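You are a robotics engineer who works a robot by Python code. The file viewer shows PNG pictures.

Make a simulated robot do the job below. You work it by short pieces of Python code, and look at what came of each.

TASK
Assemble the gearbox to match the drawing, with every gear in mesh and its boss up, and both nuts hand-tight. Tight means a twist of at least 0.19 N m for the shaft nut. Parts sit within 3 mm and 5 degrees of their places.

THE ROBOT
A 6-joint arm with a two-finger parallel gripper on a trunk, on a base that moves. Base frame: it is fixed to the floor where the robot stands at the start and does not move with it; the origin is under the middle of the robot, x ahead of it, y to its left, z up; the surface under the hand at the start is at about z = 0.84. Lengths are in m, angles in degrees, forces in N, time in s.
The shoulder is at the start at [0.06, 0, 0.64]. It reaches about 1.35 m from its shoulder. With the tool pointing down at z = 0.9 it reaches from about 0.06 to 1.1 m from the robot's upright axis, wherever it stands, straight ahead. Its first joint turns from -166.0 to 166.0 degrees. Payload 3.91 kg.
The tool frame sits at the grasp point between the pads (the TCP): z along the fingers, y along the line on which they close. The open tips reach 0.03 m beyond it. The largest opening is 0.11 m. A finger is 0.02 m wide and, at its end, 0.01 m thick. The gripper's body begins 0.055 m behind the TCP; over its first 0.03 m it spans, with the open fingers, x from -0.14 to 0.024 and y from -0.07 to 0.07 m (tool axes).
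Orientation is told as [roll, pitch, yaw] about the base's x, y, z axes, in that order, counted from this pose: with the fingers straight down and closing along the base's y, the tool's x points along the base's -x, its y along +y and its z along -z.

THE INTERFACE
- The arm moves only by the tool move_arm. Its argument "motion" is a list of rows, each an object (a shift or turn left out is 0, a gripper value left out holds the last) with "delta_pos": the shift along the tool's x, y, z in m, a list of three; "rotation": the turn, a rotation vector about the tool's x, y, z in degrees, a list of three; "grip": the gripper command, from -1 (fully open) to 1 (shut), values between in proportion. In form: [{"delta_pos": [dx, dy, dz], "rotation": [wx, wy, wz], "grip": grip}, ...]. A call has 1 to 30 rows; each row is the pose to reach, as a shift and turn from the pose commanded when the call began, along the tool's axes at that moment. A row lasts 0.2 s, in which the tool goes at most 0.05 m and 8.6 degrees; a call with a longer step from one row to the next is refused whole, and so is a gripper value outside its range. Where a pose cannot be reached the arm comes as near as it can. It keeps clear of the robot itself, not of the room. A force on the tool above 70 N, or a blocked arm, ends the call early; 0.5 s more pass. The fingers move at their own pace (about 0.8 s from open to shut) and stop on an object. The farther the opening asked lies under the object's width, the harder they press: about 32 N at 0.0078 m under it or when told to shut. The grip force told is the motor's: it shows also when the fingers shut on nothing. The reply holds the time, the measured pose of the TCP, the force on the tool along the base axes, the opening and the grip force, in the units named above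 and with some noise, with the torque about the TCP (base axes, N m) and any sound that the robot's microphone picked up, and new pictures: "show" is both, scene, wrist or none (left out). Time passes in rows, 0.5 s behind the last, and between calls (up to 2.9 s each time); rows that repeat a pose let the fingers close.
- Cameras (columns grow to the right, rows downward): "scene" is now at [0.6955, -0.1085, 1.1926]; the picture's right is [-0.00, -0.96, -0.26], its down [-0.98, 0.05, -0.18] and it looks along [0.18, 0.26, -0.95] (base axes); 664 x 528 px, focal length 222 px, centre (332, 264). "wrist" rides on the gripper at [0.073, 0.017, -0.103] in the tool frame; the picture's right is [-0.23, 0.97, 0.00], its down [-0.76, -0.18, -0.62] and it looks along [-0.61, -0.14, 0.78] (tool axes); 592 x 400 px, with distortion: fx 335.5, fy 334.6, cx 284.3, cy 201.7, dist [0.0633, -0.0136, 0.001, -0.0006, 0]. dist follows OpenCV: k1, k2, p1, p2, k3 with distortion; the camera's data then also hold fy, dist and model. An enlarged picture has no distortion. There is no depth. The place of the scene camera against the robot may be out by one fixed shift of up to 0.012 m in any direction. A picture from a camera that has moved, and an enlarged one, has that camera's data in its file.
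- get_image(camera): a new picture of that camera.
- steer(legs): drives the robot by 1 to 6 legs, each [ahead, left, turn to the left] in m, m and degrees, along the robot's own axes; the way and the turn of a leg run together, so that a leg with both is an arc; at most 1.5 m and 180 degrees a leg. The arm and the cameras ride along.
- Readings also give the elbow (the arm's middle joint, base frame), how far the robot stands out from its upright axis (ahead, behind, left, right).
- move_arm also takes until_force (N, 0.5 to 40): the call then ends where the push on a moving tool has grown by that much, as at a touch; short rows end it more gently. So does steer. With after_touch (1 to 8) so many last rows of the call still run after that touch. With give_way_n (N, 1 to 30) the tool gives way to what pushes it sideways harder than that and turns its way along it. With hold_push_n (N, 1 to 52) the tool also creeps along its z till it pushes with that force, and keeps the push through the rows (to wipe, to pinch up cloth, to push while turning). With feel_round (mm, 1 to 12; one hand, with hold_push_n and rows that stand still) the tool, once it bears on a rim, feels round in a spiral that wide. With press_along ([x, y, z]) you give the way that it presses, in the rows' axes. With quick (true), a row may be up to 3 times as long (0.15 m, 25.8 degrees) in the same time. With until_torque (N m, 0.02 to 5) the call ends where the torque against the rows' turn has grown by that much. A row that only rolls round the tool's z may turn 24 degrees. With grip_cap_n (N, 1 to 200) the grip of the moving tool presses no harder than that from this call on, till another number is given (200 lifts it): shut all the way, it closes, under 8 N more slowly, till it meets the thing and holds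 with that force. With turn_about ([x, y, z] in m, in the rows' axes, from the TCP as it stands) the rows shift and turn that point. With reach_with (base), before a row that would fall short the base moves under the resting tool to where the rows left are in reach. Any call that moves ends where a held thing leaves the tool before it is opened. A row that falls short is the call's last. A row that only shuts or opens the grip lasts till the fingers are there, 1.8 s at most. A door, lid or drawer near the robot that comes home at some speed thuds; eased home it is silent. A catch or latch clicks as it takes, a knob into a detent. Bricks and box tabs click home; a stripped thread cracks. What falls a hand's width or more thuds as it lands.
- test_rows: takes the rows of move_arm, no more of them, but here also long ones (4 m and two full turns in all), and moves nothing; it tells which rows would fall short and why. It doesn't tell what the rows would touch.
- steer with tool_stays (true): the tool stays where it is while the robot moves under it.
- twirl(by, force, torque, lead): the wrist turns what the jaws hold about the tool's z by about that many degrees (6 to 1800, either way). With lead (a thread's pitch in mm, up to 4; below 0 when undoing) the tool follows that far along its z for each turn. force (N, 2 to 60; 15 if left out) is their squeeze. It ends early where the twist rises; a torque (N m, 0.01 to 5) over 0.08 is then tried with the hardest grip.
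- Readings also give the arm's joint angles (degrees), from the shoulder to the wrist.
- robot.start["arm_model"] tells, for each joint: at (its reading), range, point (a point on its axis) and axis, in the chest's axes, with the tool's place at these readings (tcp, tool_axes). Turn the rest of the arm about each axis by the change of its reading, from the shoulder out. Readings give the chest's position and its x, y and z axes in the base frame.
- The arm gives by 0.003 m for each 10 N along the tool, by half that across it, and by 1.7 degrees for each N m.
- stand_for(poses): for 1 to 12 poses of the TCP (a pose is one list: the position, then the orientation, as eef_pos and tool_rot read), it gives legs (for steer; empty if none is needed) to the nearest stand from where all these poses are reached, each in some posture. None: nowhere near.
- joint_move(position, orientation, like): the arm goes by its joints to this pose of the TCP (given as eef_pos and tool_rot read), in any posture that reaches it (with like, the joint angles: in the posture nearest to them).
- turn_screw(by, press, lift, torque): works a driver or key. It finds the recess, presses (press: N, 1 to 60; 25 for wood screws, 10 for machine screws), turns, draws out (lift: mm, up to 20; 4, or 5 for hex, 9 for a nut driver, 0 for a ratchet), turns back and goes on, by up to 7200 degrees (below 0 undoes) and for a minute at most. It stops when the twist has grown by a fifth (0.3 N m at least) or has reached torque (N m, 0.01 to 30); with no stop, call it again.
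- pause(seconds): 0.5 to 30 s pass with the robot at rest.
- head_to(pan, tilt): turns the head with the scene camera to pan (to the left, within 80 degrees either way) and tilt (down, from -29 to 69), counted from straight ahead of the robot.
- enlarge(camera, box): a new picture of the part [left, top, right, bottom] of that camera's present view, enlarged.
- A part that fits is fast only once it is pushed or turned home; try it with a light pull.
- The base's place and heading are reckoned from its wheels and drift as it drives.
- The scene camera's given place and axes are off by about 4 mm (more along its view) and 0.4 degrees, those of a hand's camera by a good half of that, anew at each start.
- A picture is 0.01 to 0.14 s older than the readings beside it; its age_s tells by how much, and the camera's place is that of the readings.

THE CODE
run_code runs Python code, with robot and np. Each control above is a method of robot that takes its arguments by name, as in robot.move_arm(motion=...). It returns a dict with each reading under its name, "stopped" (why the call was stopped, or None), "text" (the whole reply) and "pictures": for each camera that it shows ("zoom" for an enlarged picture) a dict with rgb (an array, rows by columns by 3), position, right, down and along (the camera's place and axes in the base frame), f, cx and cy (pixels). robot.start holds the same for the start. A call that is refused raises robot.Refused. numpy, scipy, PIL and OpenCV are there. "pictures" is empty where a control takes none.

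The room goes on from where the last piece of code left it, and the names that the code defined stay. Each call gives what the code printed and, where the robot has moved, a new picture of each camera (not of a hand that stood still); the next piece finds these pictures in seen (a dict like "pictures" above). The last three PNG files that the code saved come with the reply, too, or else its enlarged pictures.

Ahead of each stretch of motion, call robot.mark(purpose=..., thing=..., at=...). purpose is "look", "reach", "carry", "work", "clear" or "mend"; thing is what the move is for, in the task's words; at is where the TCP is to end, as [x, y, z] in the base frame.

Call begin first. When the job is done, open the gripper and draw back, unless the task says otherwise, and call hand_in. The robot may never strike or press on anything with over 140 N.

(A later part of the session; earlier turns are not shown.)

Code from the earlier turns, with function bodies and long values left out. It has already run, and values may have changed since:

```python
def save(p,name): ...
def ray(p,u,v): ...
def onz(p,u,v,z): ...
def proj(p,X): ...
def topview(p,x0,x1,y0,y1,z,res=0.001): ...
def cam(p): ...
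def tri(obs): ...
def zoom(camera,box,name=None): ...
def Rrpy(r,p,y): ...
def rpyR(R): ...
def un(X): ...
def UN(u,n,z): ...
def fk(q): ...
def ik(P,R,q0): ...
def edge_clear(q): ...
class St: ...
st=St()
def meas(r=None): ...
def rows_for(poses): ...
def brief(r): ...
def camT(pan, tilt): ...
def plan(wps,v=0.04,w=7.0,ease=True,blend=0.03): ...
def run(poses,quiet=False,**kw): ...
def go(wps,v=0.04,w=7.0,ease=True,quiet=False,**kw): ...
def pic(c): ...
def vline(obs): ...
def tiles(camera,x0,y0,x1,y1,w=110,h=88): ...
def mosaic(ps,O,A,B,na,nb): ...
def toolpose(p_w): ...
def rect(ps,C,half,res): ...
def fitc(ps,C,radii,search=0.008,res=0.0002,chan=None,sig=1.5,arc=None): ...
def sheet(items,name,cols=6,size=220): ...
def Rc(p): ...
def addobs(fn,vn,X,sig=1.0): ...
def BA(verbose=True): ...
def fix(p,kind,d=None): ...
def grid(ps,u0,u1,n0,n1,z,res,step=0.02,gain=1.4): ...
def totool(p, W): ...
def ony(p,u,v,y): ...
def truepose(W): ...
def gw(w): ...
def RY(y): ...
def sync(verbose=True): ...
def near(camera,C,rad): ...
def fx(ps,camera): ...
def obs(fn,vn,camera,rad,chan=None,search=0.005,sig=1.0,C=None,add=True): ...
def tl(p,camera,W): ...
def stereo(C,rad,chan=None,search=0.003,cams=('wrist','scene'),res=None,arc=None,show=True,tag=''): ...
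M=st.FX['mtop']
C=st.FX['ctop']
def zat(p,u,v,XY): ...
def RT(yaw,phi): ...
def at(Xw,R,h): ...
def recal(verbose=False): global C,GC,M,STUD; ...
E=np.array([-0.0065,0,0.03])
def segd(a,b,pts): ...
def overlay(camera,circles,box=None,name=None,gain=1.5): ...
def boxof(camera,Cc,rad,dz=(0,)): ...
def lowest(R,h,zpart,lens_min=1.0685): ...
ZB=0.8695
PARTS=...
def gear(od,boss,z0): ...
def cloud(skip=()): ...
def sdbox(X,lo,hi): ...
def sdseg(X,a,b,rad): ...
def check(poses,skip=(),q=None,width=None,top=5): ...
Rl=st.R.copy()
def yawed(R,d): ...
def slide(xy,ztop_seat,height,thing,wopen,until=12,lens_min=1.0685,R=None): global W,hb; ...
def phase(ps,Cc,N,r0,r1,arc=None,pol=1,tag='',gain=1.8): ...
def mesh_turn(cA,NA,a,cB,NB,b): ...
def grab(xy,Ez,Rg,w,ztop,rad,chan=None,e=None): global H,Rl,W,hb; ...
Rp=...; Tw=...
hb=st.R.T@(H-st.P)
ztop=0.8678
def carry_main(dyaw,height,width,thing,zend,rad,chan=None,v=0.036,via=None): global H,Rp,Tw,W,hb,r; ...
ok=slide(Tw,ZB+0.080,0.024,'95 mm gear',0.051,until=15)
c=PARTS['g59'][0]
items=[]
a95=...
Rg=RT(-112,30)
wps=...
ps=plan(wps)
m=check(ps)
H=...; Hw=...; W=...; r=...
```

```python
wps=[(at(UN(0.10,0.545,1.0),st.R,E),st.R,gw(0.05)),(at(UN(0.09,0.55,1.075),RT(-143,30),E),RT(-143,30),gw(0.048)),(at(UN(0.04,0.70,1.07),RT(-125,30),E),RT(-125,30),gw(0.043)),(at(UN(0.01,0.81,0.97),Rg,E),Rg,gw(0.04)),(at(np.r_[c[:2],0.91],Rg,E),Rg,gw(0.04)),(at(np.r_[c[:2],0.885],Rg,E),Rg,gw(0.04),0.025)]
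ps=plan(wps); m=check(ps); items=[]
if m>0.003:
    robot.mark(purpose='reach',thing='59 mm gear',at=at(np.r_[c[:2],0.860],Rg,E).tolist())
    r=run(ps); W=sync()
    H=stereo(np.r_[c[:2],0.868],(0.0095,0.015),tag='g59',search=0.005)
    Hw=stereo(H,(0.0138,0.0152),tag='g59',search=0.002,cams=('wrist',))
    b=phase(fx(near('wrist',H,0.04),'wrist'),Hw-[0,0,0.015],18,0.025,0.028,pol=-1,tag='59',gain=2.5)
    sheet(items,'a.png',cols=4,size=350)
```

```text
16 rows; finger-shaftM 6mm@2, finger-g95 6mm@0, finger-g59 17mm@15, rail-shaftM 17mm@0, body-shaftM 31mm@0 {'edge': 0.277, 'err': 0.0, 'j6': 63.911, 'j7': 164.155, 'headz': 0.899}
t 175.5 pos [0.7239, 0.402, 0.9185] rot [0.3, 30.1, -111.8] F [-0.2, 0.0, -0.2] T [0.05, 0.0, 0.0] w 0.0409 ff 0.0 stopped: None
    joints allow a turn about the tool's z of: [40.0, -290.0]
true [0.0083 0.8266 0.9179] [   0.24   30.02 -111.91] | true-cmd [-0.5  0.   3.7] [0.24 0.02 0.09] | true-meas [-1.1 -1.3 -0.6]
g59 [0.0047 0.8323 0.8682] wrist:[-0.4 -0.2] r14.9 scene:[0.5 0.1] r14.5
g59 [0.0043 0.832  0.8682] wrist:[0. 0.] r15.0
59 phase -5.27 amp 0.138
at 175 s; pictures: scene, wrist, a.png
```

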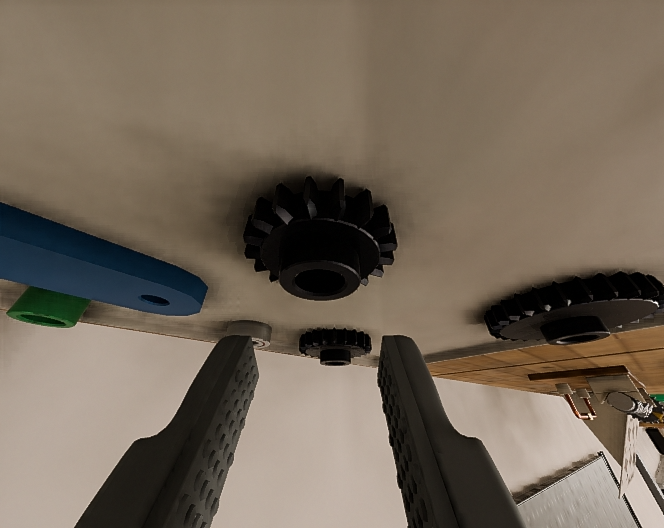

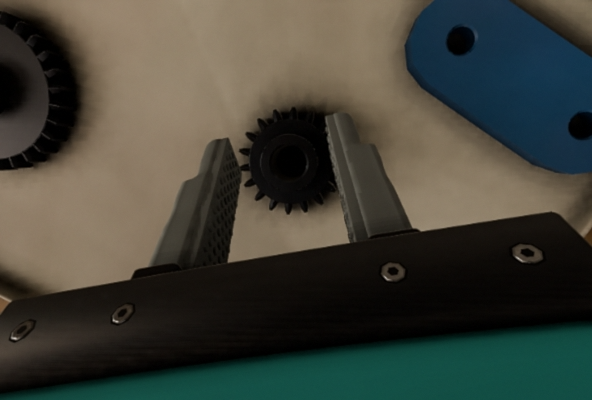

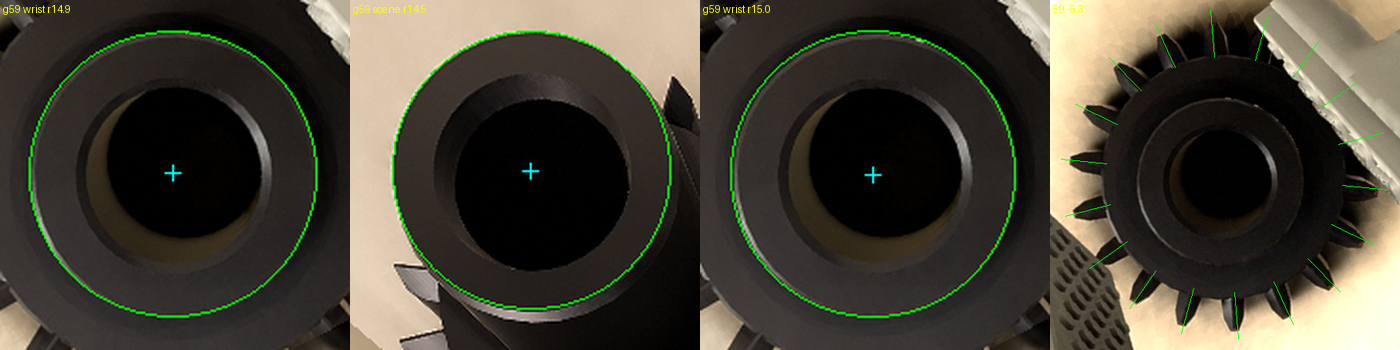

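```python
items=[]; w=fx(pic('wrist'),'wrist')
BH1=stereo(onz(w,460,40,0.8555),(0.006,0.008),tag='bh1',cams=('wrist',)); print(un(onz(w,582,125,0.8555)))
def carry_counter(dyaw,height,width,thing,zend,rad,chan=None,v=0.04,S_=None):
    global Rp,H,Tw,W,hb,r
    S_=C if S_ is None else S_; us,ns,_=un(S_)
    Rp=yawed(Rl,dyaw); zt=1.054+height
    Pp=at(np.r_[S_[:2],zt+0.012],Rp,hb); u0,n0,_=un(st.P+st.R@hb); d=np.array([u0-us,n0-ns]); L=np.linalg.norm(d); d/=L
    a=np.array([us,ns])+d*min(0.19,L*0.7); b=np.array([us,ns])+d*0.025
    wps=[(st.P+[0,0,0.035],st.R,1,0.02),(at(UN(*a,zt+0.010),yawed(Rl,dyaw*0.6),hb),yawed(Rl,dyaw*0.6),1),(at(UN(*b,zt+0.022),Rp,hb),Rp,1),(Pp,Rp,1,0.02)]
    ps=plan(wps,v=v)
    if check(ps,width=width)<0.003: return False
    robot.mark(purpose='carry',thing=thing,at=at(np.r_[S_[:2],zend],Rp,hb).tolist())
    r=run(ps); W=sync()
    H=stereo(st.P+st.R@hb,rad,chan,tag='held',cams=('wrist',),search=0.002); h2=st.R.T@(H-st.P); print('in hand',(h2*1000).round(1),'shift',((h2-hb)*1000).round(1)); hb=h2
    Tw=stereo(S_,(0.0042,0.0050),tag='top',search=0.003,cams=('wrist',))
    return True
ztop=0.868; dy=mesh_turn(M,30,a95,C,18,b); print('turn',dy)
if grab(Hw,0.8603,Rg,0.04,ztop,(0.0138,0.0152)):
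    del PARTS['g59']
    if carry_counter(dy,0.024,0.03,'59 mm gear',ZB+0.080,(0.0138,0.0152)):
        items.append(('side',overlay('scene',[(H,0.015),(H-[0,0,.01],0.023),(H-[0,0,.024],0.0295)],boxof('scene',H,0.035,(0,-0.03)),gain=2.5)))
        b=phase(fx(near('wrist',H,0.04),'wrist'),H-[0,0,0.015],18,0.025,0.028,arc=(70,170),pol=-1,tag='59',gain=2.5)
        print('turn left',mesh_turn(M,30,a95,C,18,b))
sheet(items,'a.png',cols=6,size=250)
```

```text
bh1 [0.0521 0.9223 0.8555] wrist:[0. 0.] r6.3
[0.1228 0.9116 0.8555]
turn -9.552318777330271
t 178.0 pos [0.723, 0.3994, 0.8892] rot [-0.1, 30.1, -112.1] F [-0.9, -0.1, 3.1] T [0.05, 0.11, 0.0] w 0.0293 ff 32.0 stopped: None
    mean force: [-0.72, -0.07, 1.43] | joints allow a turn about the tool's z of: [40.0, -290.0]
true [0.0113 0.826  0.888 ] [  -0.2    30.01 -112.13] | true-cmd [ 1.2  1.4 -1.5] [-0.2   0.01 -0.13] | true-meas [ 0.   0.1 -1.2]
E [0.0054 0.8333 0.8588]
held [0.0055 0.8341 0.868 ] wrist:[0. 0.] r14.6
in hand [-1.4  0.6 22.3]
15 rows; finger-shaftC 26mm@14, head-shaftM 27mm@5, fore-shaftM 35mm@0, head-rimL 45mm@0, head-shaftC 46mm@10 {'edge': 0.275, 'err': 0.0, 'j6': 74.589, 'j7': 132.687, 'headz': 0.879}
t 181.9 pos [0.5669, 0.1167, 1.1104] rot [-0.3, 30.0, -121.7] F [-0.3, -1.1, -2.6] T [-0.01, 0.0, -0.01] w 0.0293 ff 32.0 stopped: None
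    joints allow a turn about the tool's z of: [50.0, -290.0]
true [0.1787 0.5497 1.1095] [  -0.28   30.05 -121.79] | true-cmd [-0.6 -1.2 -0.6] [-0.08  0.04 -0.1 ] | true-meas [-0.8 -0.6 -0.9]
held [0.1746 0.5584 1.0894] wrist:[0. 0.] r14.8
in hand [-1.7  0.6 22.2] shift [-0.3  0.1 -0.2]
top [0.1748 0.5595 1.054 ] wrist:[0. 0.] r4.7
59 phase 4.76 amp 0.281
turn left 0.42344738151843586
at 182 s; pictures: scene, wrist, a.png
```

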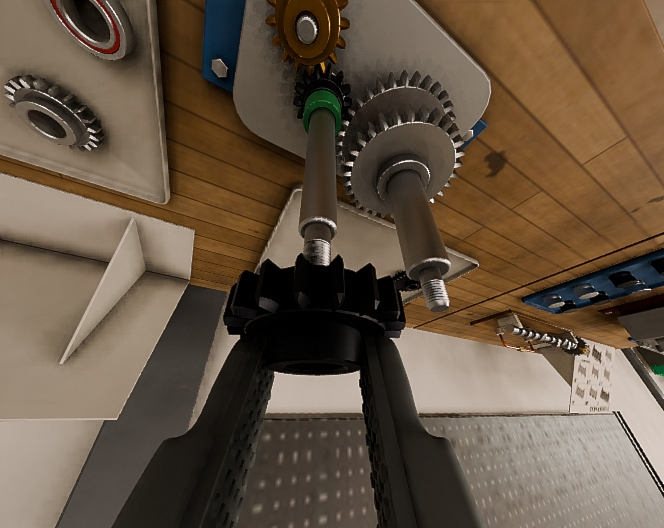

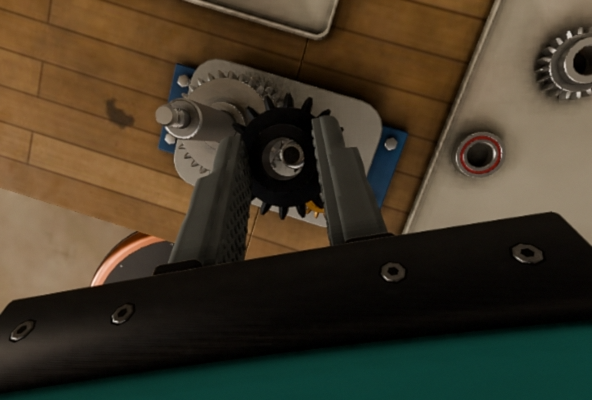

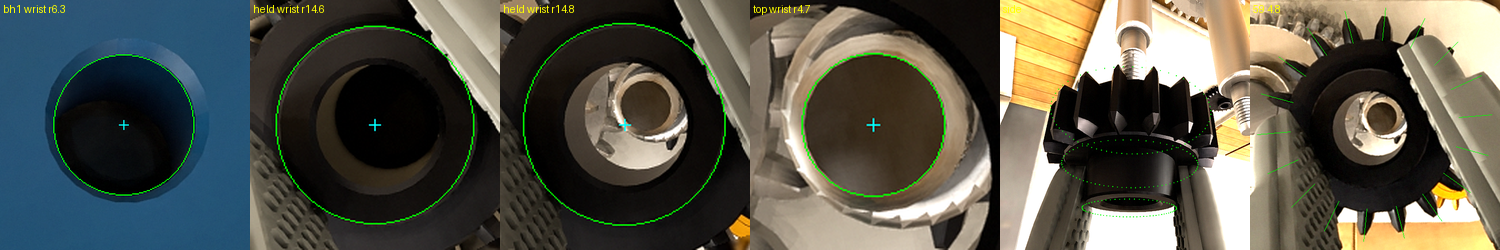

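```python
Rp=yawed(Rp,0.4)
ok=slide(Tw,ZB+0.080,0.024,'59 mm gear',0.04,until=15)
if ok:
    PARTS['g59']=(C,gear(.059,.03,ZB+.056)); W=sync()
    overlay('scene',[(np.r_[M[:2],ZB+.080],0.02),(np.r_[M[:2],ZB+.070],0.041),(np.r_[C[:2],ZB+.080],0.015),(np.r_[C[:2],ZB+.070],0.023)],[200,160,600,440],'b.png',gain=2.2)
    save(zoom('wrist',boxof('wrist',np.r_[(0.4*M+0.6*C)[:2],ZB+.07],0.05)),'c.png')
    c=PARTS['g71'][0]; Rg=RT(-112,30)
    check([(at(np.r_[c[:2],0.860],Rg,E),Rg,gw(0.04))],skip=('g71',))
    wps=[(at(UN(0.18,0.552,1.0),st.R,E),st.R,gw(0.04)),(at(UN(0.175,0.56,1.075),st.R,E),st.R,gw(0.04)),(at(UN(0.04,0.74,1.07),RT(-115,30),E),RT(-115,30),gw(0.04)),(at(UN(-0.075,0.92,0.96),Rg,E),Rg,gw(0.04)),(at(np.r_[c[:2],0.91],Rg,E),Rg,gw(0.04)),(at(np.r_[c[:2],0.885],Rg,E),Rg,gw(0.04),0.025)]
    ps=plan(wps); m=check(ps); items=[]
    if m>0.003:
        robot.mark(purpose='reach',thing='71 mm gear',at=at(np.r_[c[:2],0.860],Rg,E).tolist())
        r=run(ps); W=sync()
        H=stereo(np.r_[c[:2],0.868],(0.0095,0.015),tag='g71',search=0.005)
        Hw=stereo(H,(0.0138,0.0152),tag='g71',search=0.002,cams=('wrist',))
        b=phase(fx(near('wrist',H,0.045),'wrist'),Hw-[0,0,0.015],22,0.031,0.034,pol=-1,tag='71',gain=2.5)
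        sheet(items,'a.png',cols=4,size=350)
```

```text
release top at 0.95
t 187.9 pos [0.5685, 0.1173, 0.9715] rot [-0.1, 30.0, -121.0] F [-1.9, 1.7, 0.2] T [0.09, 0.1, 0.02] w 0.0293 ff 31.9 stopped: None
    joints allow a turn about the tool's z of: [50.0, -280.0]
true [0.1792 0.5516 0.971 ] [  -0.13   30.03 -121.01] | true-cmd [0.2 0.8 1. ] [0.07 0.02 0.27] | true-meas [-0.6 -0.3 -0.5]
top z 0.951
t 188.7 pos [0.5688, 0.1168, 0.9712] rot [-0.2, 30.1, -121.1] F [-0.2, 0.1, 0.9] T [0.04, -0.01, 0.0] w 0.0405 ff 0.1 stopped: None
    mean force: [-0.76, 0.96, 1.5] | joints allow a turn about the tool's z of: [50.0, -280.0]
true [0.1804 0.5503 0.9704] [  -0.31   30.23 -121.16] | true-cmd [ 1.2 -1.4 -0.6] [-0.19  0.19 -0.15] | true-meas [ 0.  -1.7 -0.8]
1 rows; finger-rimL 23mm@0, head-br1 28mm@0, rail-SB2 68mm@0, fore-shaftM 90mm@0, body-br1 91mm@0 {'edge': 0.213, 'err': 0.0, 'j6': 51.021, 'j7': 135.716, 'headz': 0.874}
20 rows; finger-g59 6mm@0, finger-shaftC 11mm@1, rail-shaftC 14mm@0, finger-g71 17mm@19, body-shaftC 27mm@0 {'edge': 0.216, 'err': 0.0, 'j6': 73.213, 'j7': 137.852, 'headz': 0.899}
t 193.7 pos [0.7772, 0.5486, 0.9121] rot [0.6, 29.6, -111.9] F [0.2, -0.4, 0.2] T [0.0, -0.01, 0.02] w 0.0405 ff 0.0 stopped: None
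    joints allow a turn about the tool's z of: [30.0, -310.0]
true [-0.0906  0.9442  0.9124] [   0.36   29.61 -112.04] | true-cmd [ 0.6  0.5 -1.8] [ 0.36 -0.39 -0.04] | true-meas [ 0.9 -2.8  0.3]
g71 [-0.0972  0.9531  0.8668] wrist:[1.8 1.2] r10.7 scene:[-1.5 -1.6] r10.3
g71 [-0.0976  0.95    0.8668] wrist:[0. 0.] r15.2
71 phase -1.12 amp 0.084
at 194 s; pictures: scene, wrist, b.png, c.png, a.png
```

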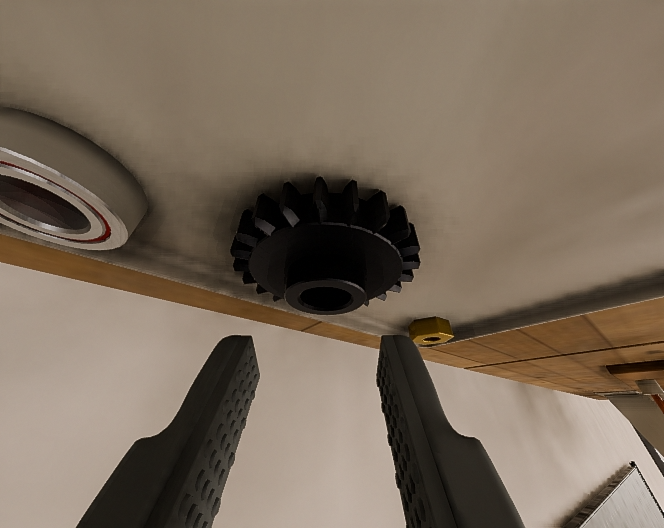

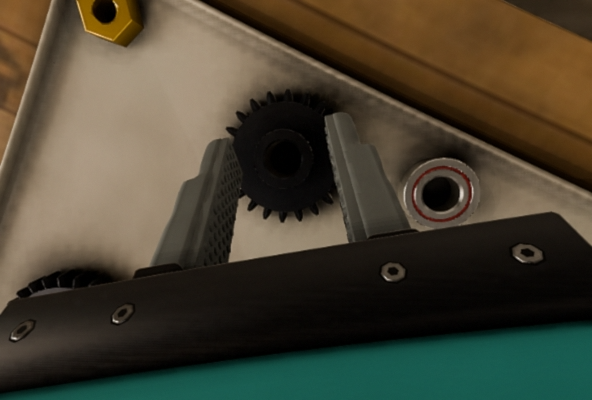

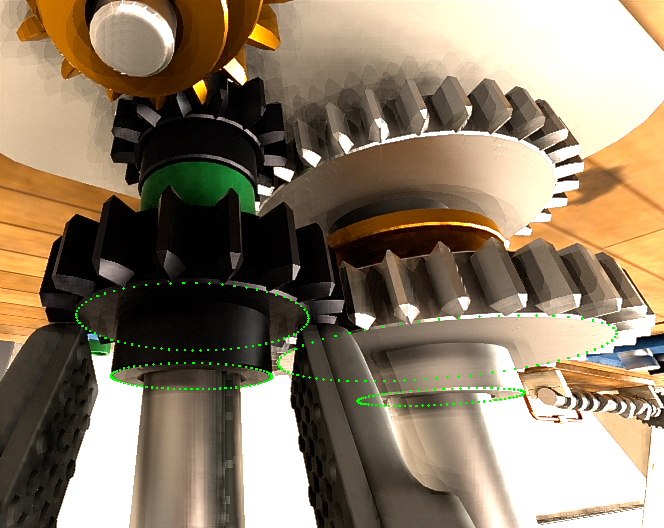

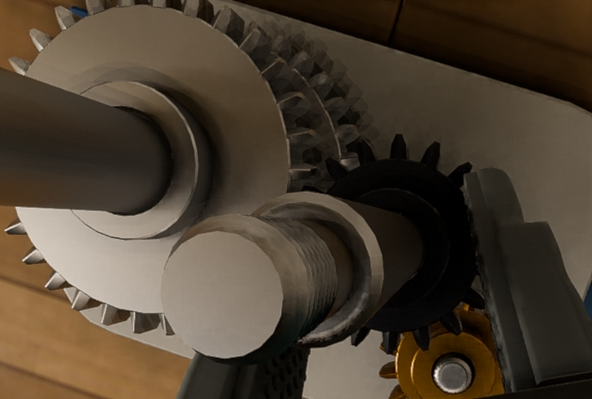

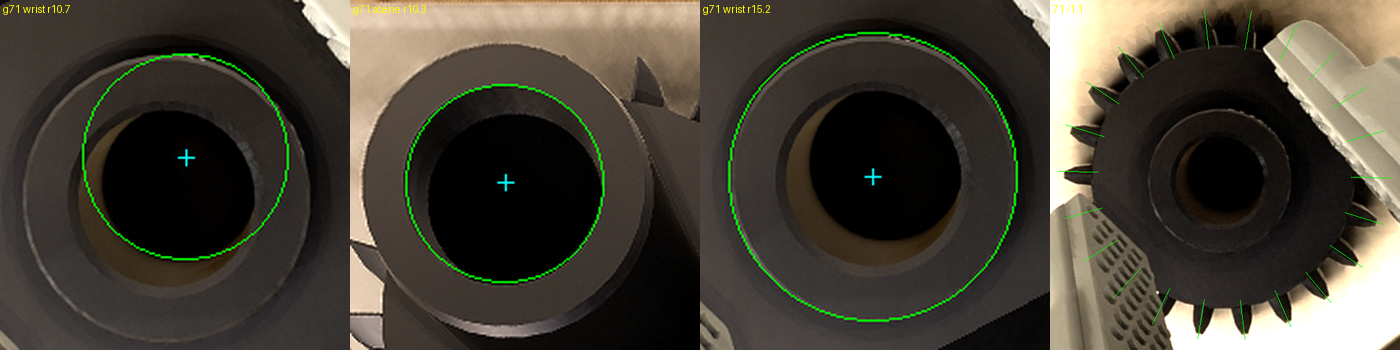

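```python
items=[]
Hw=stereo(np.r_[Hw[:2],0.868],(0.0142,0.0152),tag='g71',search=0.0015,cams=('wrist',))
w=fx(pic('wrist'),'wrist'); SB2=stereo(onz(w,441,193,0.8578),(0.011,0.0155),'red',tag='SB2',cams=('wrist',)); PARTS['SB2']=(SB2,PARTS['SB2'][1])
if grab(Hw,0.8608,Rg,0.04,0.868,(0.0142,0.0152)):
    del PARTS['g71']
    if carry_counter(0,0.024,0.03,'71 mm gear',ZB+0.104,(0.0142,0.0152)):
        items.append(('side',overlay('scene',[(H,0.015),(H-[0,0,.01],0.029),(H-[0,0,.024],0.0355)],boxof('scene',H,0.04,(0,-0.03)),gain=2.5)))
sheet(items,'a.png',cols=6,size=250)
```

```text
g71 [-0.0975  0.9501  0.868 ] wrist:[0. 0.] r15.0
SB2 [-0.0174  0.9697  0.8578] wrist:[0. 0.] r14.4
t 195.6 pos [0.7754, 0.5477, 0.8891] rot [-0.2, 30.0, -111.7] F [0.2, 0.1, 0.8] T [-0.01, -0.02, -0.02] w 0.0295 ff 32.4 stopped: None
    mean force: [0.23, 0.63, 0.12] | joints allow a turn about the tool's z of: [30.0, -300.0]
true [-0.0924  0.9428  0.8901] [  -0.19   30.04 -111.85] | true-cmd [-0.7  0.   0.1] [-0.19  0.04  0.15] | true-meas [-0.8 -2.1  1. ]
E [-0.0983  0.9501  0.8609]
held [-0.0981  0.9507  0.868 ] wrist:[0. 0.] r14.6
in hand [-2.7  0.5 24. ]
18 rows; finger-shaftC 28mm@17, finger-rimL 30mm@0, head-br1 34mm@0, finger-shaftM 45mm@14, head-shaftM 46mm@12 {'edge': 0.214, 'err': 0.0, 'j6': 79.446, 'j7': 136.608, 'headz': 0.881}
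t 200.4 pos [0.5688, 0.1175, 1.1111] rot [-0.2, 30.0, -111.7] F [0.6, 0.0, -3.2] T [-0.04, 0.03, -0.02] w 0.0295 ff 32.2 stopped: None
    joints allow a turn about the tool's z of: [60.0, -280.0]
true [0.1802 0.5522 1.1104] [  -0.27   29.9  -111.88] | true-cmd [-0.4  0.3 -1.7] [-0.08 -0.14 -0.03] | true-meas [ 0.5 -0.1 -0.7]
held [0.1747 0.5598 1.0882] wrist:[0. 0.] r15.0
in hand [-2.9  0.5 23.9] shift [-0.2  0.  -0.1]
top [0.1748 0.5597 1.054 ] wrist:[0. 0.] r4.6
at 200 s; pictures: scene, wrist, a.png
```

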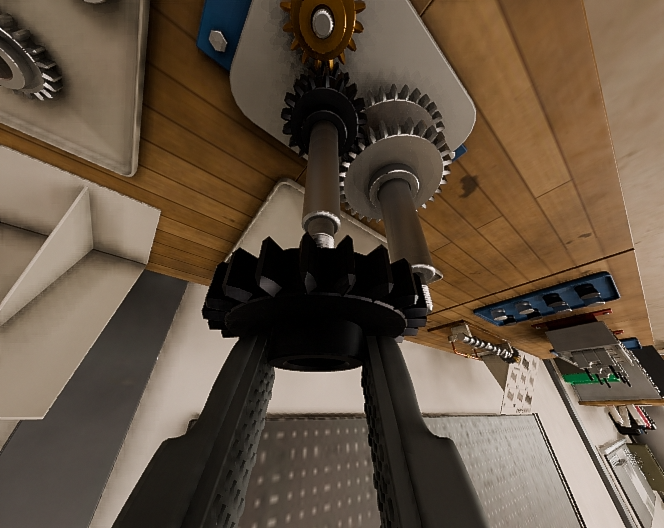

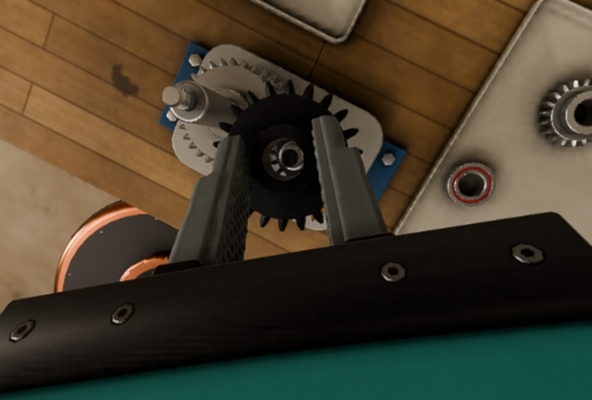

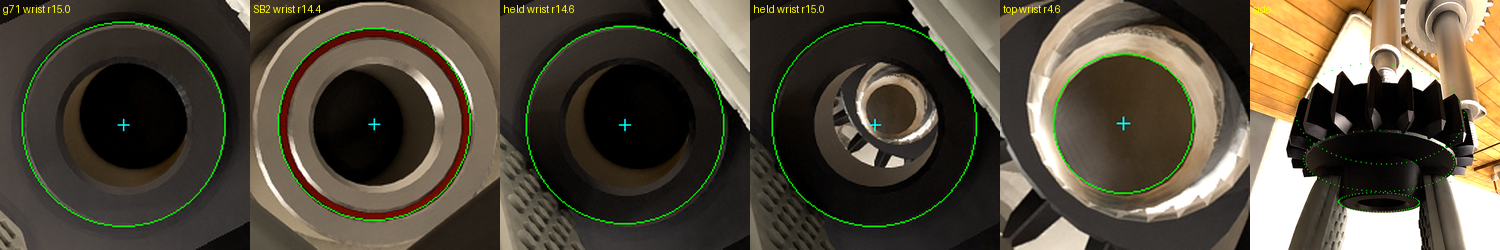

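```python
ok=slide(Tw,ZB+0.104,0.024,'71 mm gear',0.04,until=15)
if ok:
    PARTS['g71']=(C,gear(.071,.03,ZB+.080)); W=sync()
    overlay('scene',[(np.r_[M[:2],ZB+.080],0.02),(np.r_[C[:2],ZB+.104],0.015),(np.r_[C[:2],ZB+.094],0.029)],[180,160,580,440],'b.png',gain=2.2)
    c=UN(0.103,0.981,0); PARTS['sl2']=(c,PARTS['sl2'][1]); Rg=RT(-132,30)
    check([(at(np.r_[c[:2],0.852],Rg,E),Rg,gw(0.037))],skip=('sl2',))
    wps=[(at(UN(0.18,0.552,1.01),st.R,E),st.R,gw(0.04)),(at(UN(0.175,0.56,1.075),st.R,E),st.R,gw(0.04)),(at(UN(0.14,0.75,1.07),RT(-122,30),E),RT(-122,30),gw(0.04)),(at(UN(0.107,0.95,0.96),Rg,E),Rg,gw(0.037)),(at(np.r_[c[:2],0.905],Rg,E),Rg,gw(0.037)),(at(np.r_[c[:2],0.88],Rg,E),Rg,gw(0.037),0.025)]
    ps=plan(wps); m=check(ps); items=[]
    if m>0.003:
        robot.mark(purpose='reach',thing='sleeve (upper)',at=at(np.r_[c[:2],0.852],Rg,E).tolist())
        r=run(ps); W=sync()
        Hw=stereo(np.r_[c[:2],0.862],(0.0125,0.0142),tag='sl2',search=0.006,cams=('wrist',))
        H=stereo(Hw,(0.0125,0.0142),tag='sl2',search=0.003)
        sheet(items,'a.png',cols=4,size=350)
```

```text
release top at 0.974
t 205.4 pos [0.569, 0.1169, 0.9987] rot [-0.3, 29.9, -111.8] F [-1.5, -2.2, -2.8] T [-0.1, 0.01, 0.0] w 0.0295 ff 31.8 stopped: None
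    joints allow a turn about the tool's z of: [60.0, -270.0]
true [0.1801 0.5518 0.9969] [  -0.26   29.79 -111.81] | true-cmd [-0.3 -0.2  0.8] [-0.07 -0.25  0.04] | true-meas [-0.3 -0.4 -1.8]
top z 0.9747
t 205.9 pos [0.5689, 0.1174, 0.9986] rot [-0.2, 30.4, -111.8] F [0.2, -0.9, 0.0] T [-0.01, 0.01, 0.0] w 0.0407 ff 0.1 stopped: None
    mean force: [-0.09, -0.68, -0.81] | joints allow a turn about the tool's z of: [60.0, -270.0]
true [0.1801 0.5527 0.9986] [  -0.28   30.34 -111.84] | true-cmd [0.  0.9 1.7] [-0.02  0.56 -0.04] | true-meas [0.2 0.4 0. ]
1 rows; finger-rimL 3mm@0, head-br2 11mm@0, fore-shaftM 37mm@0, rail-br1 62mm@0, body-br2 80mm@0 {'edge': 0.204, 'err': 0.0, 'j6': 48.441, 'j7': 145.858, 'headz': 0.866}
18 rows; finger-g71 8mm@0, finger-shaftC 11mm@1, finger-sl2 18mm@17, rail-shaftC 21mm@0, head-shaftC 33mm@5 {'edge': 0.206, 'err': 0.0, 'j6': 77.503, 'j7': 148.201, 'headz': 0.894}
t 210.8 pos [0.898, 0.3886, 0.9092] rot [0.3, 29.8, -132.0] F [0.2, 0.0, 0.8] T [0.02, -0.03, -0.02] w 0.0374 ff 0.0 stopped: None
    joints allow a turn about the tool's z of: [20.0, -320.0]
true [0.1072 0.9725 0.9078] [ 4.000e-02  2.976e+01 -1.319e+02] | true-cmd [ 1.3  0.4 -1.4] [ 0.04 -0.24  0.1 ] | true-meas [-0.2 -0.1 -1.4]
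sl2 [0.1019 0.9823 0.862 ] wrist:[0. 0.] r13.9
sl2 [0.1014 0.9822 0.8612] wrist:[0.5 0.1] r13.9 scene:[-0.5  0. ] r13.7
at 211 s; pictures: scene, wrist, b.png, a.png
```

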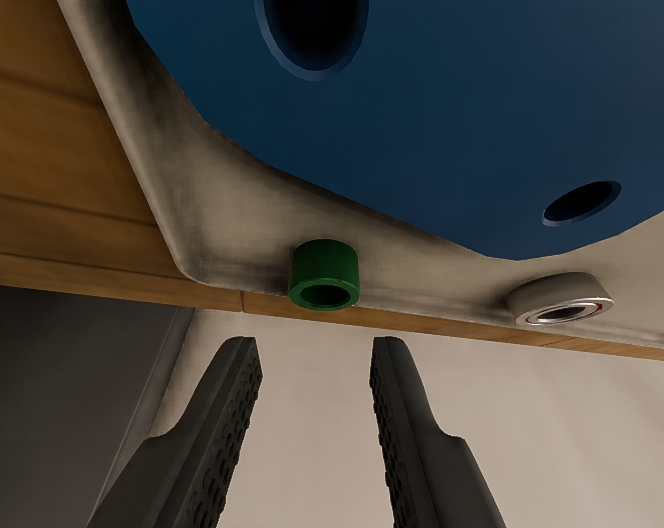

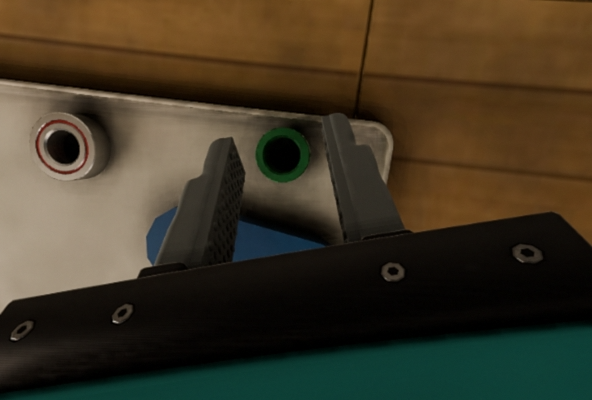

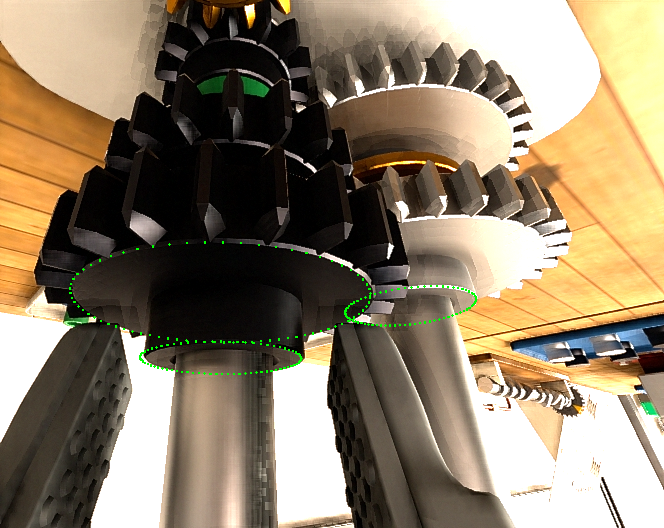

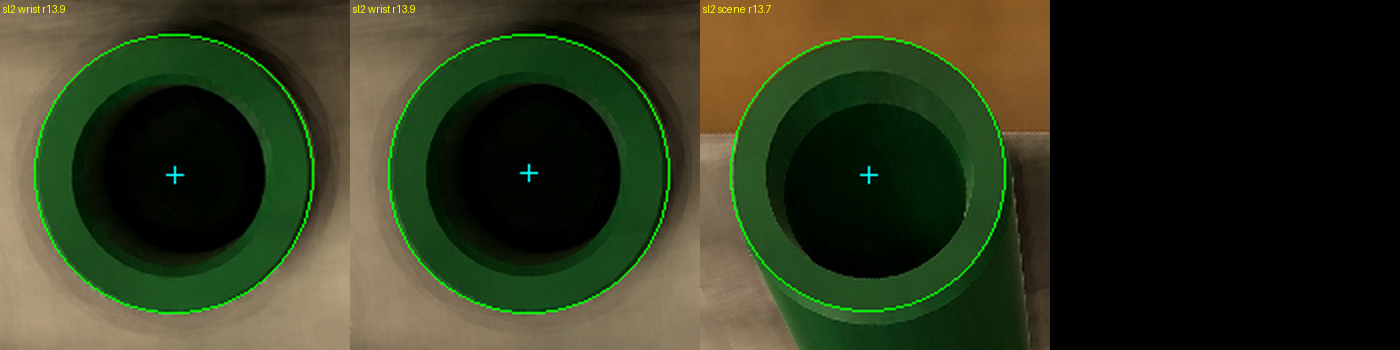

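```python
items=[]
s=fx(pic('scene'),'scene'); BH1s=stereo(BH1,(0.0072,0.0085),tag='bh1',cams=('scene',)); 
if grab(Hw,0.8535,Rg,0.036,0.8618,(0.0125,0.0142)):
    del PARTS['sl2']
    if carry_counter(0,0.018,0.027,'sleeve (upper)',ZB+0.122,(0.0125,0.0142)):
        items.append(('side',overlay('scene',[(H,0.0135),(H-[0,0,.018],0.0135),(C,0.0047)],boxof('scene',H,0.02,(0,-0.04)),gain=1.8)))
sheet(items,'a.png',cols=5,size=300)
```

```text
bh1 [0.0522 0.9225 0.8555] scene:[0. 0.] r7.4
t 213.1 pos [0.8988, 0.3919, 0.8833] rot [0.3, 30.1, -131.9] F [-0.2, 0.1, 0.8] T [-0.01, 0.03, -0.02] w 0.027 ff 32.0 stopped: None
    mean force: [-0.04, 0.01, 0.22] | joints allow a turn about the tool's z of: [20.0, -310.0]
true [0.1051 0.9721 0.8834] [ 1.2000e-01  2.9920e+01 -1.3201e+02] | true-cmd [ 0.2 -1.3  0.7] [ 0.12 -0.08 -0.01] | true-meas [ 0.2 -2.8  0.1]
E [0.1022 0.981  0.8541]
held [0.1028 0.9809 0.8618] wrist:[0. 0.] r13.9
in hand [-2.9  0.6 23.2]
17 rows; finger-rimL 10mm@0, head-br2 20mm@0, finger-shaftC 22mm@16, fore-shaftM 41mm@0, head-shaftC 42mm@12 {'edge': 0.204, 'err': 0.0, 'j6': 69.424, 'j7': 147.265, 'headz': 0.875}
t 217.8 pos [0.5671, 0.1194, 1.1028] rot [0.1, 30.0, -131.9] F [0.1, -0.2, -0.1] T [0.02, 0.05, 0.0] w 0.027 ff 31.9 stopped: None
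    joints allow a turn about the tool's z of: [30.0, -300.0]
true [0.1759 0.5509 1.1027] [   0.     29.95 -132.06] | true-cmd [-1.4 -0.2 -2.9] [-0.12  0.03 -0.04] | true-meas [-1.4 -0.9 -0.1]
held [0.1735 0.5597 1.0811] wrist:[0. 0.] r13.9
in hand [-2.9  0.5 23.2] shift [ 0. -0.  0.]
top [0.1743 0.5594 1.054 ] wrist:[0. 0.] r4.7
at 218 s; pictures: scene, wrist, a.png
```

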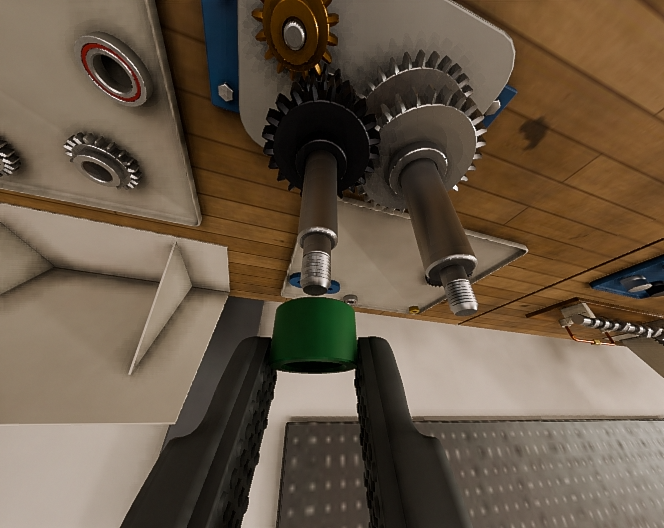

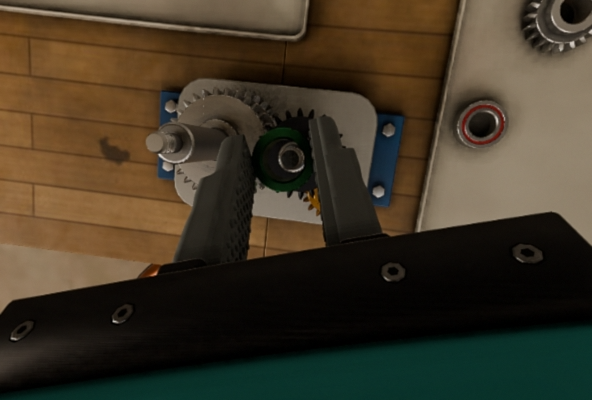

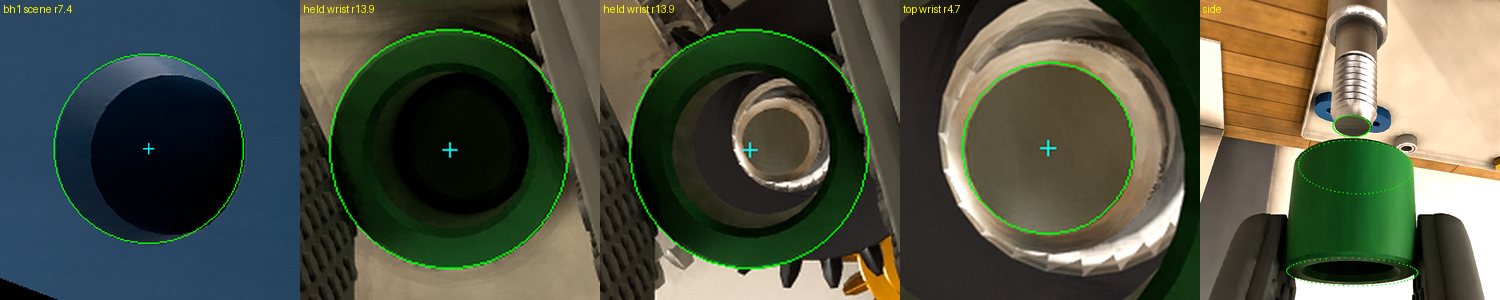

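```python
ok=slide(Tw,ZB+0.122,0.018,'sleeve (upper)',0.038,until=15)
if ok:
    PARTS['sl2']=(C,[(.0135,ZB+.104,ZB+.122)]); W=sync(); items=[]
    items.append(('s',overlay('scene',[(np.r_[C[:2],ZB+.104],0.015),(np.r_[C[:2],ZB+.122],0.0135)],[180,160,480,440],gain=2.2)))
    a71=phase(fx(near('wrist',np.r_[C[:2],ZB+.09],0.045),'wrist'),np.r_[C[:2],ZB+0.090],22,0.031,0.034,arc=(20,110),pol=-1,tag='71',gain=2.5)
    c=PARTS['g83'][0]; Rg=RT(-145,33)
    check([(at(np.r_[c[:2],0.860],Rg,E),Rg,gw(0.05))],skip=('g83',))
    wps=[(at(UN(0.187,0.522,1.02),st.R,E),st.R,gw(0.04)),(at(UN(0.26,0.535,1.02),st.R,E),st.R,gw(0.044)),(at(UN(0.50,0.70,0.945),Rg,E),Rg,gw(0.05)),(at(np.r_[c[:2],0.91],Rg,E),Rg,gw(0.05)),(at(np.r_[c[:2],0.885],Rg,E),Rg,gw(0.05),0.025)]
    ps=plan(wps,v=0.045); m=check(ps)
    if m>0.003:
        robot.mark(purpose='reach',thing='83 mm gear',at=at(np.r_[c[:2],0.860],Rg,E).tolist())
        r=run(ps); W=sync()
        Hw=stereo(np.r_[c[:2],0.8675],(0.019,0.0208),tag='g83',search=0.004,cams=('wrist',))
        H=stereo(Hw,(0.0135,0.0205),tag='g83',search=0.002)
        b=phase(fx(near('wrist',H,0.05),'wrist'),Hw-[0,0,0.0115],26,0.037,0.040,arc=(40,150),pol=1,tag='83')
    sheet(items,'a.png',cols=3,size=450)
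```

```text
release top at 0.992
t 221.8 pos [0.5681, 0.119, 1.0133] rot [0.2, 30.0, -132.0] F [-0.4, -2.5, 2.0] T [-0.06, 0.06, -0.01] w 0.027 ff 32.1 stopped: None
    joints allow a turn about the tool's z of: [40.0, -300.0]
true [0.1779 0.5505 1.0132] [ 4.0000e-02  2.9960e+01 -1.3206e+02] | true-cmd [ 1.3 -0.1 -0.4] [-0.08  0.04 -0.05] | true-meas [-0.3 -1.9 -0.1]
top z 0.9916
t 222.3 pos [0.5679, 0.1198, 1.0129] rot [0.7, 29.9, -131.7] F [0.9, -0.2, -0.5] T [-0.01, -0.04, -0.02] w 0.0377 ff 0.1 stopped: None
    mean force: [-0.09, -1.32, 0.38] | joints allow a turn about the tool's z of: [40.0, -300.0]
true [0.175  0.5519 1.0128] [   0.62   29.97 -131.69] | true-cmd [-2.8  1.4 -0.4] [0.58 0.01 0.37] | true-meas [-2.3 -0.7 -0.1]
71 phase 1.56 amp 0.249
1 rows; finger-rimR 48mm@0, head-nut1 71mm@0, rail-hub2 76mm@0, body-hub2 106mm@0, wrist-hub2 139mm@0 {'edge': 0.272, 'err': 0.0, 'j6': 52.309, 'j7': 116.865, 'headz': 0.869}
14 rows; finger-sl2 6mm@0, finger-g83 17mm@13, finger-shaftC 21mm@1, rail-shaftC 33mm@0, body-shaftC 63mm@0 {'edge': 0.274, 'err': 0.0, 'j6': 67.406, 'j7': 129.873, 'headz': 0.894}
t 225.9 pos [0.8901, -0.1117, 0.9124] rot [0.0, 33.0, -145.4] F [0.2, -0.8, -0.2] T [-0.02, 0.04, 0.02] w 0.05 ff 0.0 stopped: None
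    joints allow a turn about the tool's z of: [50.0, -290.0]
true [0.5378 0.717  0.9129] [  -0.3    33.08 -145.42] | true-cmd [ 3.3 -1.7 -0.8] [-0.3   0.08 -0.42] | true-meas [-0.2 -0.8  0.5]
g83 [0.5336 0.729  0.8675] wrist:[0. 0.] r20.0
g83 [0.5331 0.729  0.8673] wrist:[0.5 0. ] r20.1 scene:[-0.5  0.2] r13.9
83 phase -4.09 amp 0.435
at 226 s; pictures: scene, wrist, a.png
```

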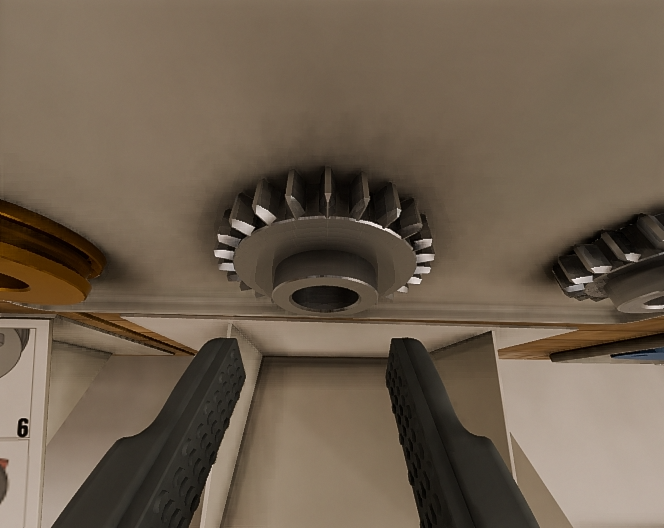

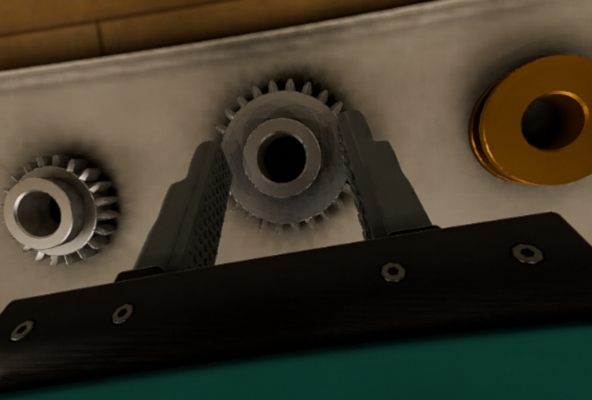

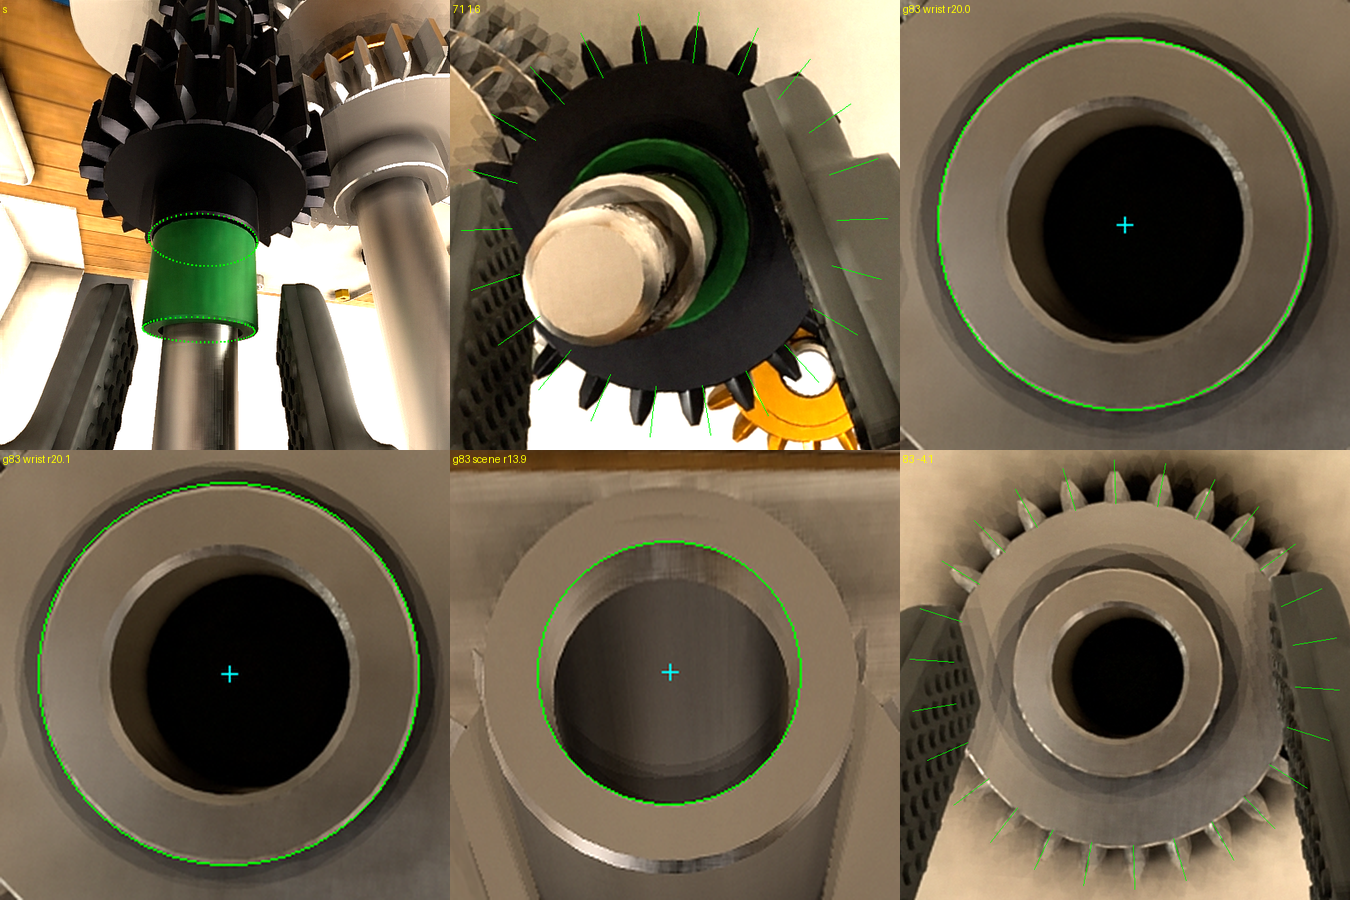

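```python
items=[]; w=fx(pic('wrist'),'wrist')
h2=stereo(onz(w,553,122,0.8615),(0.013,0.0145),tag='hub2',cams=('wrist',),search=0.003); PARTS['hub2']=(h2,PARTS['hub2'][1])
dy=mesh_turn(C,22,a71,M,26,b); print('turn',dy); Rg=RT(-149-dy,33)
if grab(Hw,0.8602,Rg,0.05,0.8675,(0.019,0.0208)):
    del PARTS['g83']
    if carry_main(dy,0.024,0.04,'83 mm gear',ZB+0.104,(0.019,0.0208)):
        items.append(('side',overlay('scene',[(H,0.02),(H-[0,0,.01],0.035),(H-[0,0,.024],0.0415)],boxof('scene',H,0.045,(0,-0.03)),gain=1.6)))
        b=phase(fx(near('wrist',H,0.05),'wrist'),H-[0,0,0.0115],26,0.037,0.040,arc=(45,140),pol=1,tag='83'); print('turn left',mesh_turn(C,22,a71,M,26,b))
sheet(items,'a.png',cols=3,size=400)
```

```text
hub2 [0.6594 0.7312 0.8615] wrist:[0. 0.] r13.0
turn -3.289976868518797
t 228.8 pos [0.8904, -0.1087, 0.889] rot [0.1, 33.1, -145.8] F [0.3, -0.6, 0.4] T [-0.04, 0.06, -0.02] w 0.0395 ff 31.7 stopped: None
    mean force: [-0.23, -0.44, 0.1] | joints allow a turn about the tool's z of: [50.0, -290.0]
true [0.533  0.7175 0.8882] [-5.0000e-02  3.2900e+01 -1.4572e+02] | true-cmd [-1.5 -0.7 -0.7] [-0.05 -0.1  -0.01] | true-meas [-2.6 -2.1 -0.8]
E [0.5321 0.7283 0.8595]
held [0.5327 0.7287 0.8675] wrist:[0. 0.] r20.0
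in hand [-1.9  0.6 23.5]
19 rows; finger-shaftM 28mm@18, finger-shaftC 36mm@15, finger-rimR 52mm@0, head-nut1 75mm@0, finger-g65 76mm@2 {'edge': 0.273, 'err': 0.0, 'j6': 64.262, 'j7': 165.647, 'headz': 0.875}
t 233.5 pos [0.5275, 0.1833, 1.109] rot [0.3, 33.0, -148.4] F [-0.6, 0.4, -5.3] T [-0.03, 0.06, 0.03] w 0.0395 ff 32.4 stopped: None
    joints allow a turn about the tool's z of: [0.0, -330.0]
true [0.1017 0.5481 1.1095] [   0.15   33.   -148.52] | true-cmd [-0.7  0.1  0.7] [0.2  0.1  0.49] | true-meas [-0.5 -0.9  0.5]
held [0.102  0.5594 1.0888] wrist:[0. 0.] r20.0
in hand [-1.9  0.6 23.5] shift [-0.  0. -0.]
top [0.1035 0.5594 1.0536] wrist:[0. 0.] r4.9
83 phase 6.75 amp 0.198
turn left -0.28215773566060964
at 234 s; pictures: scene, wrist, a.png
```

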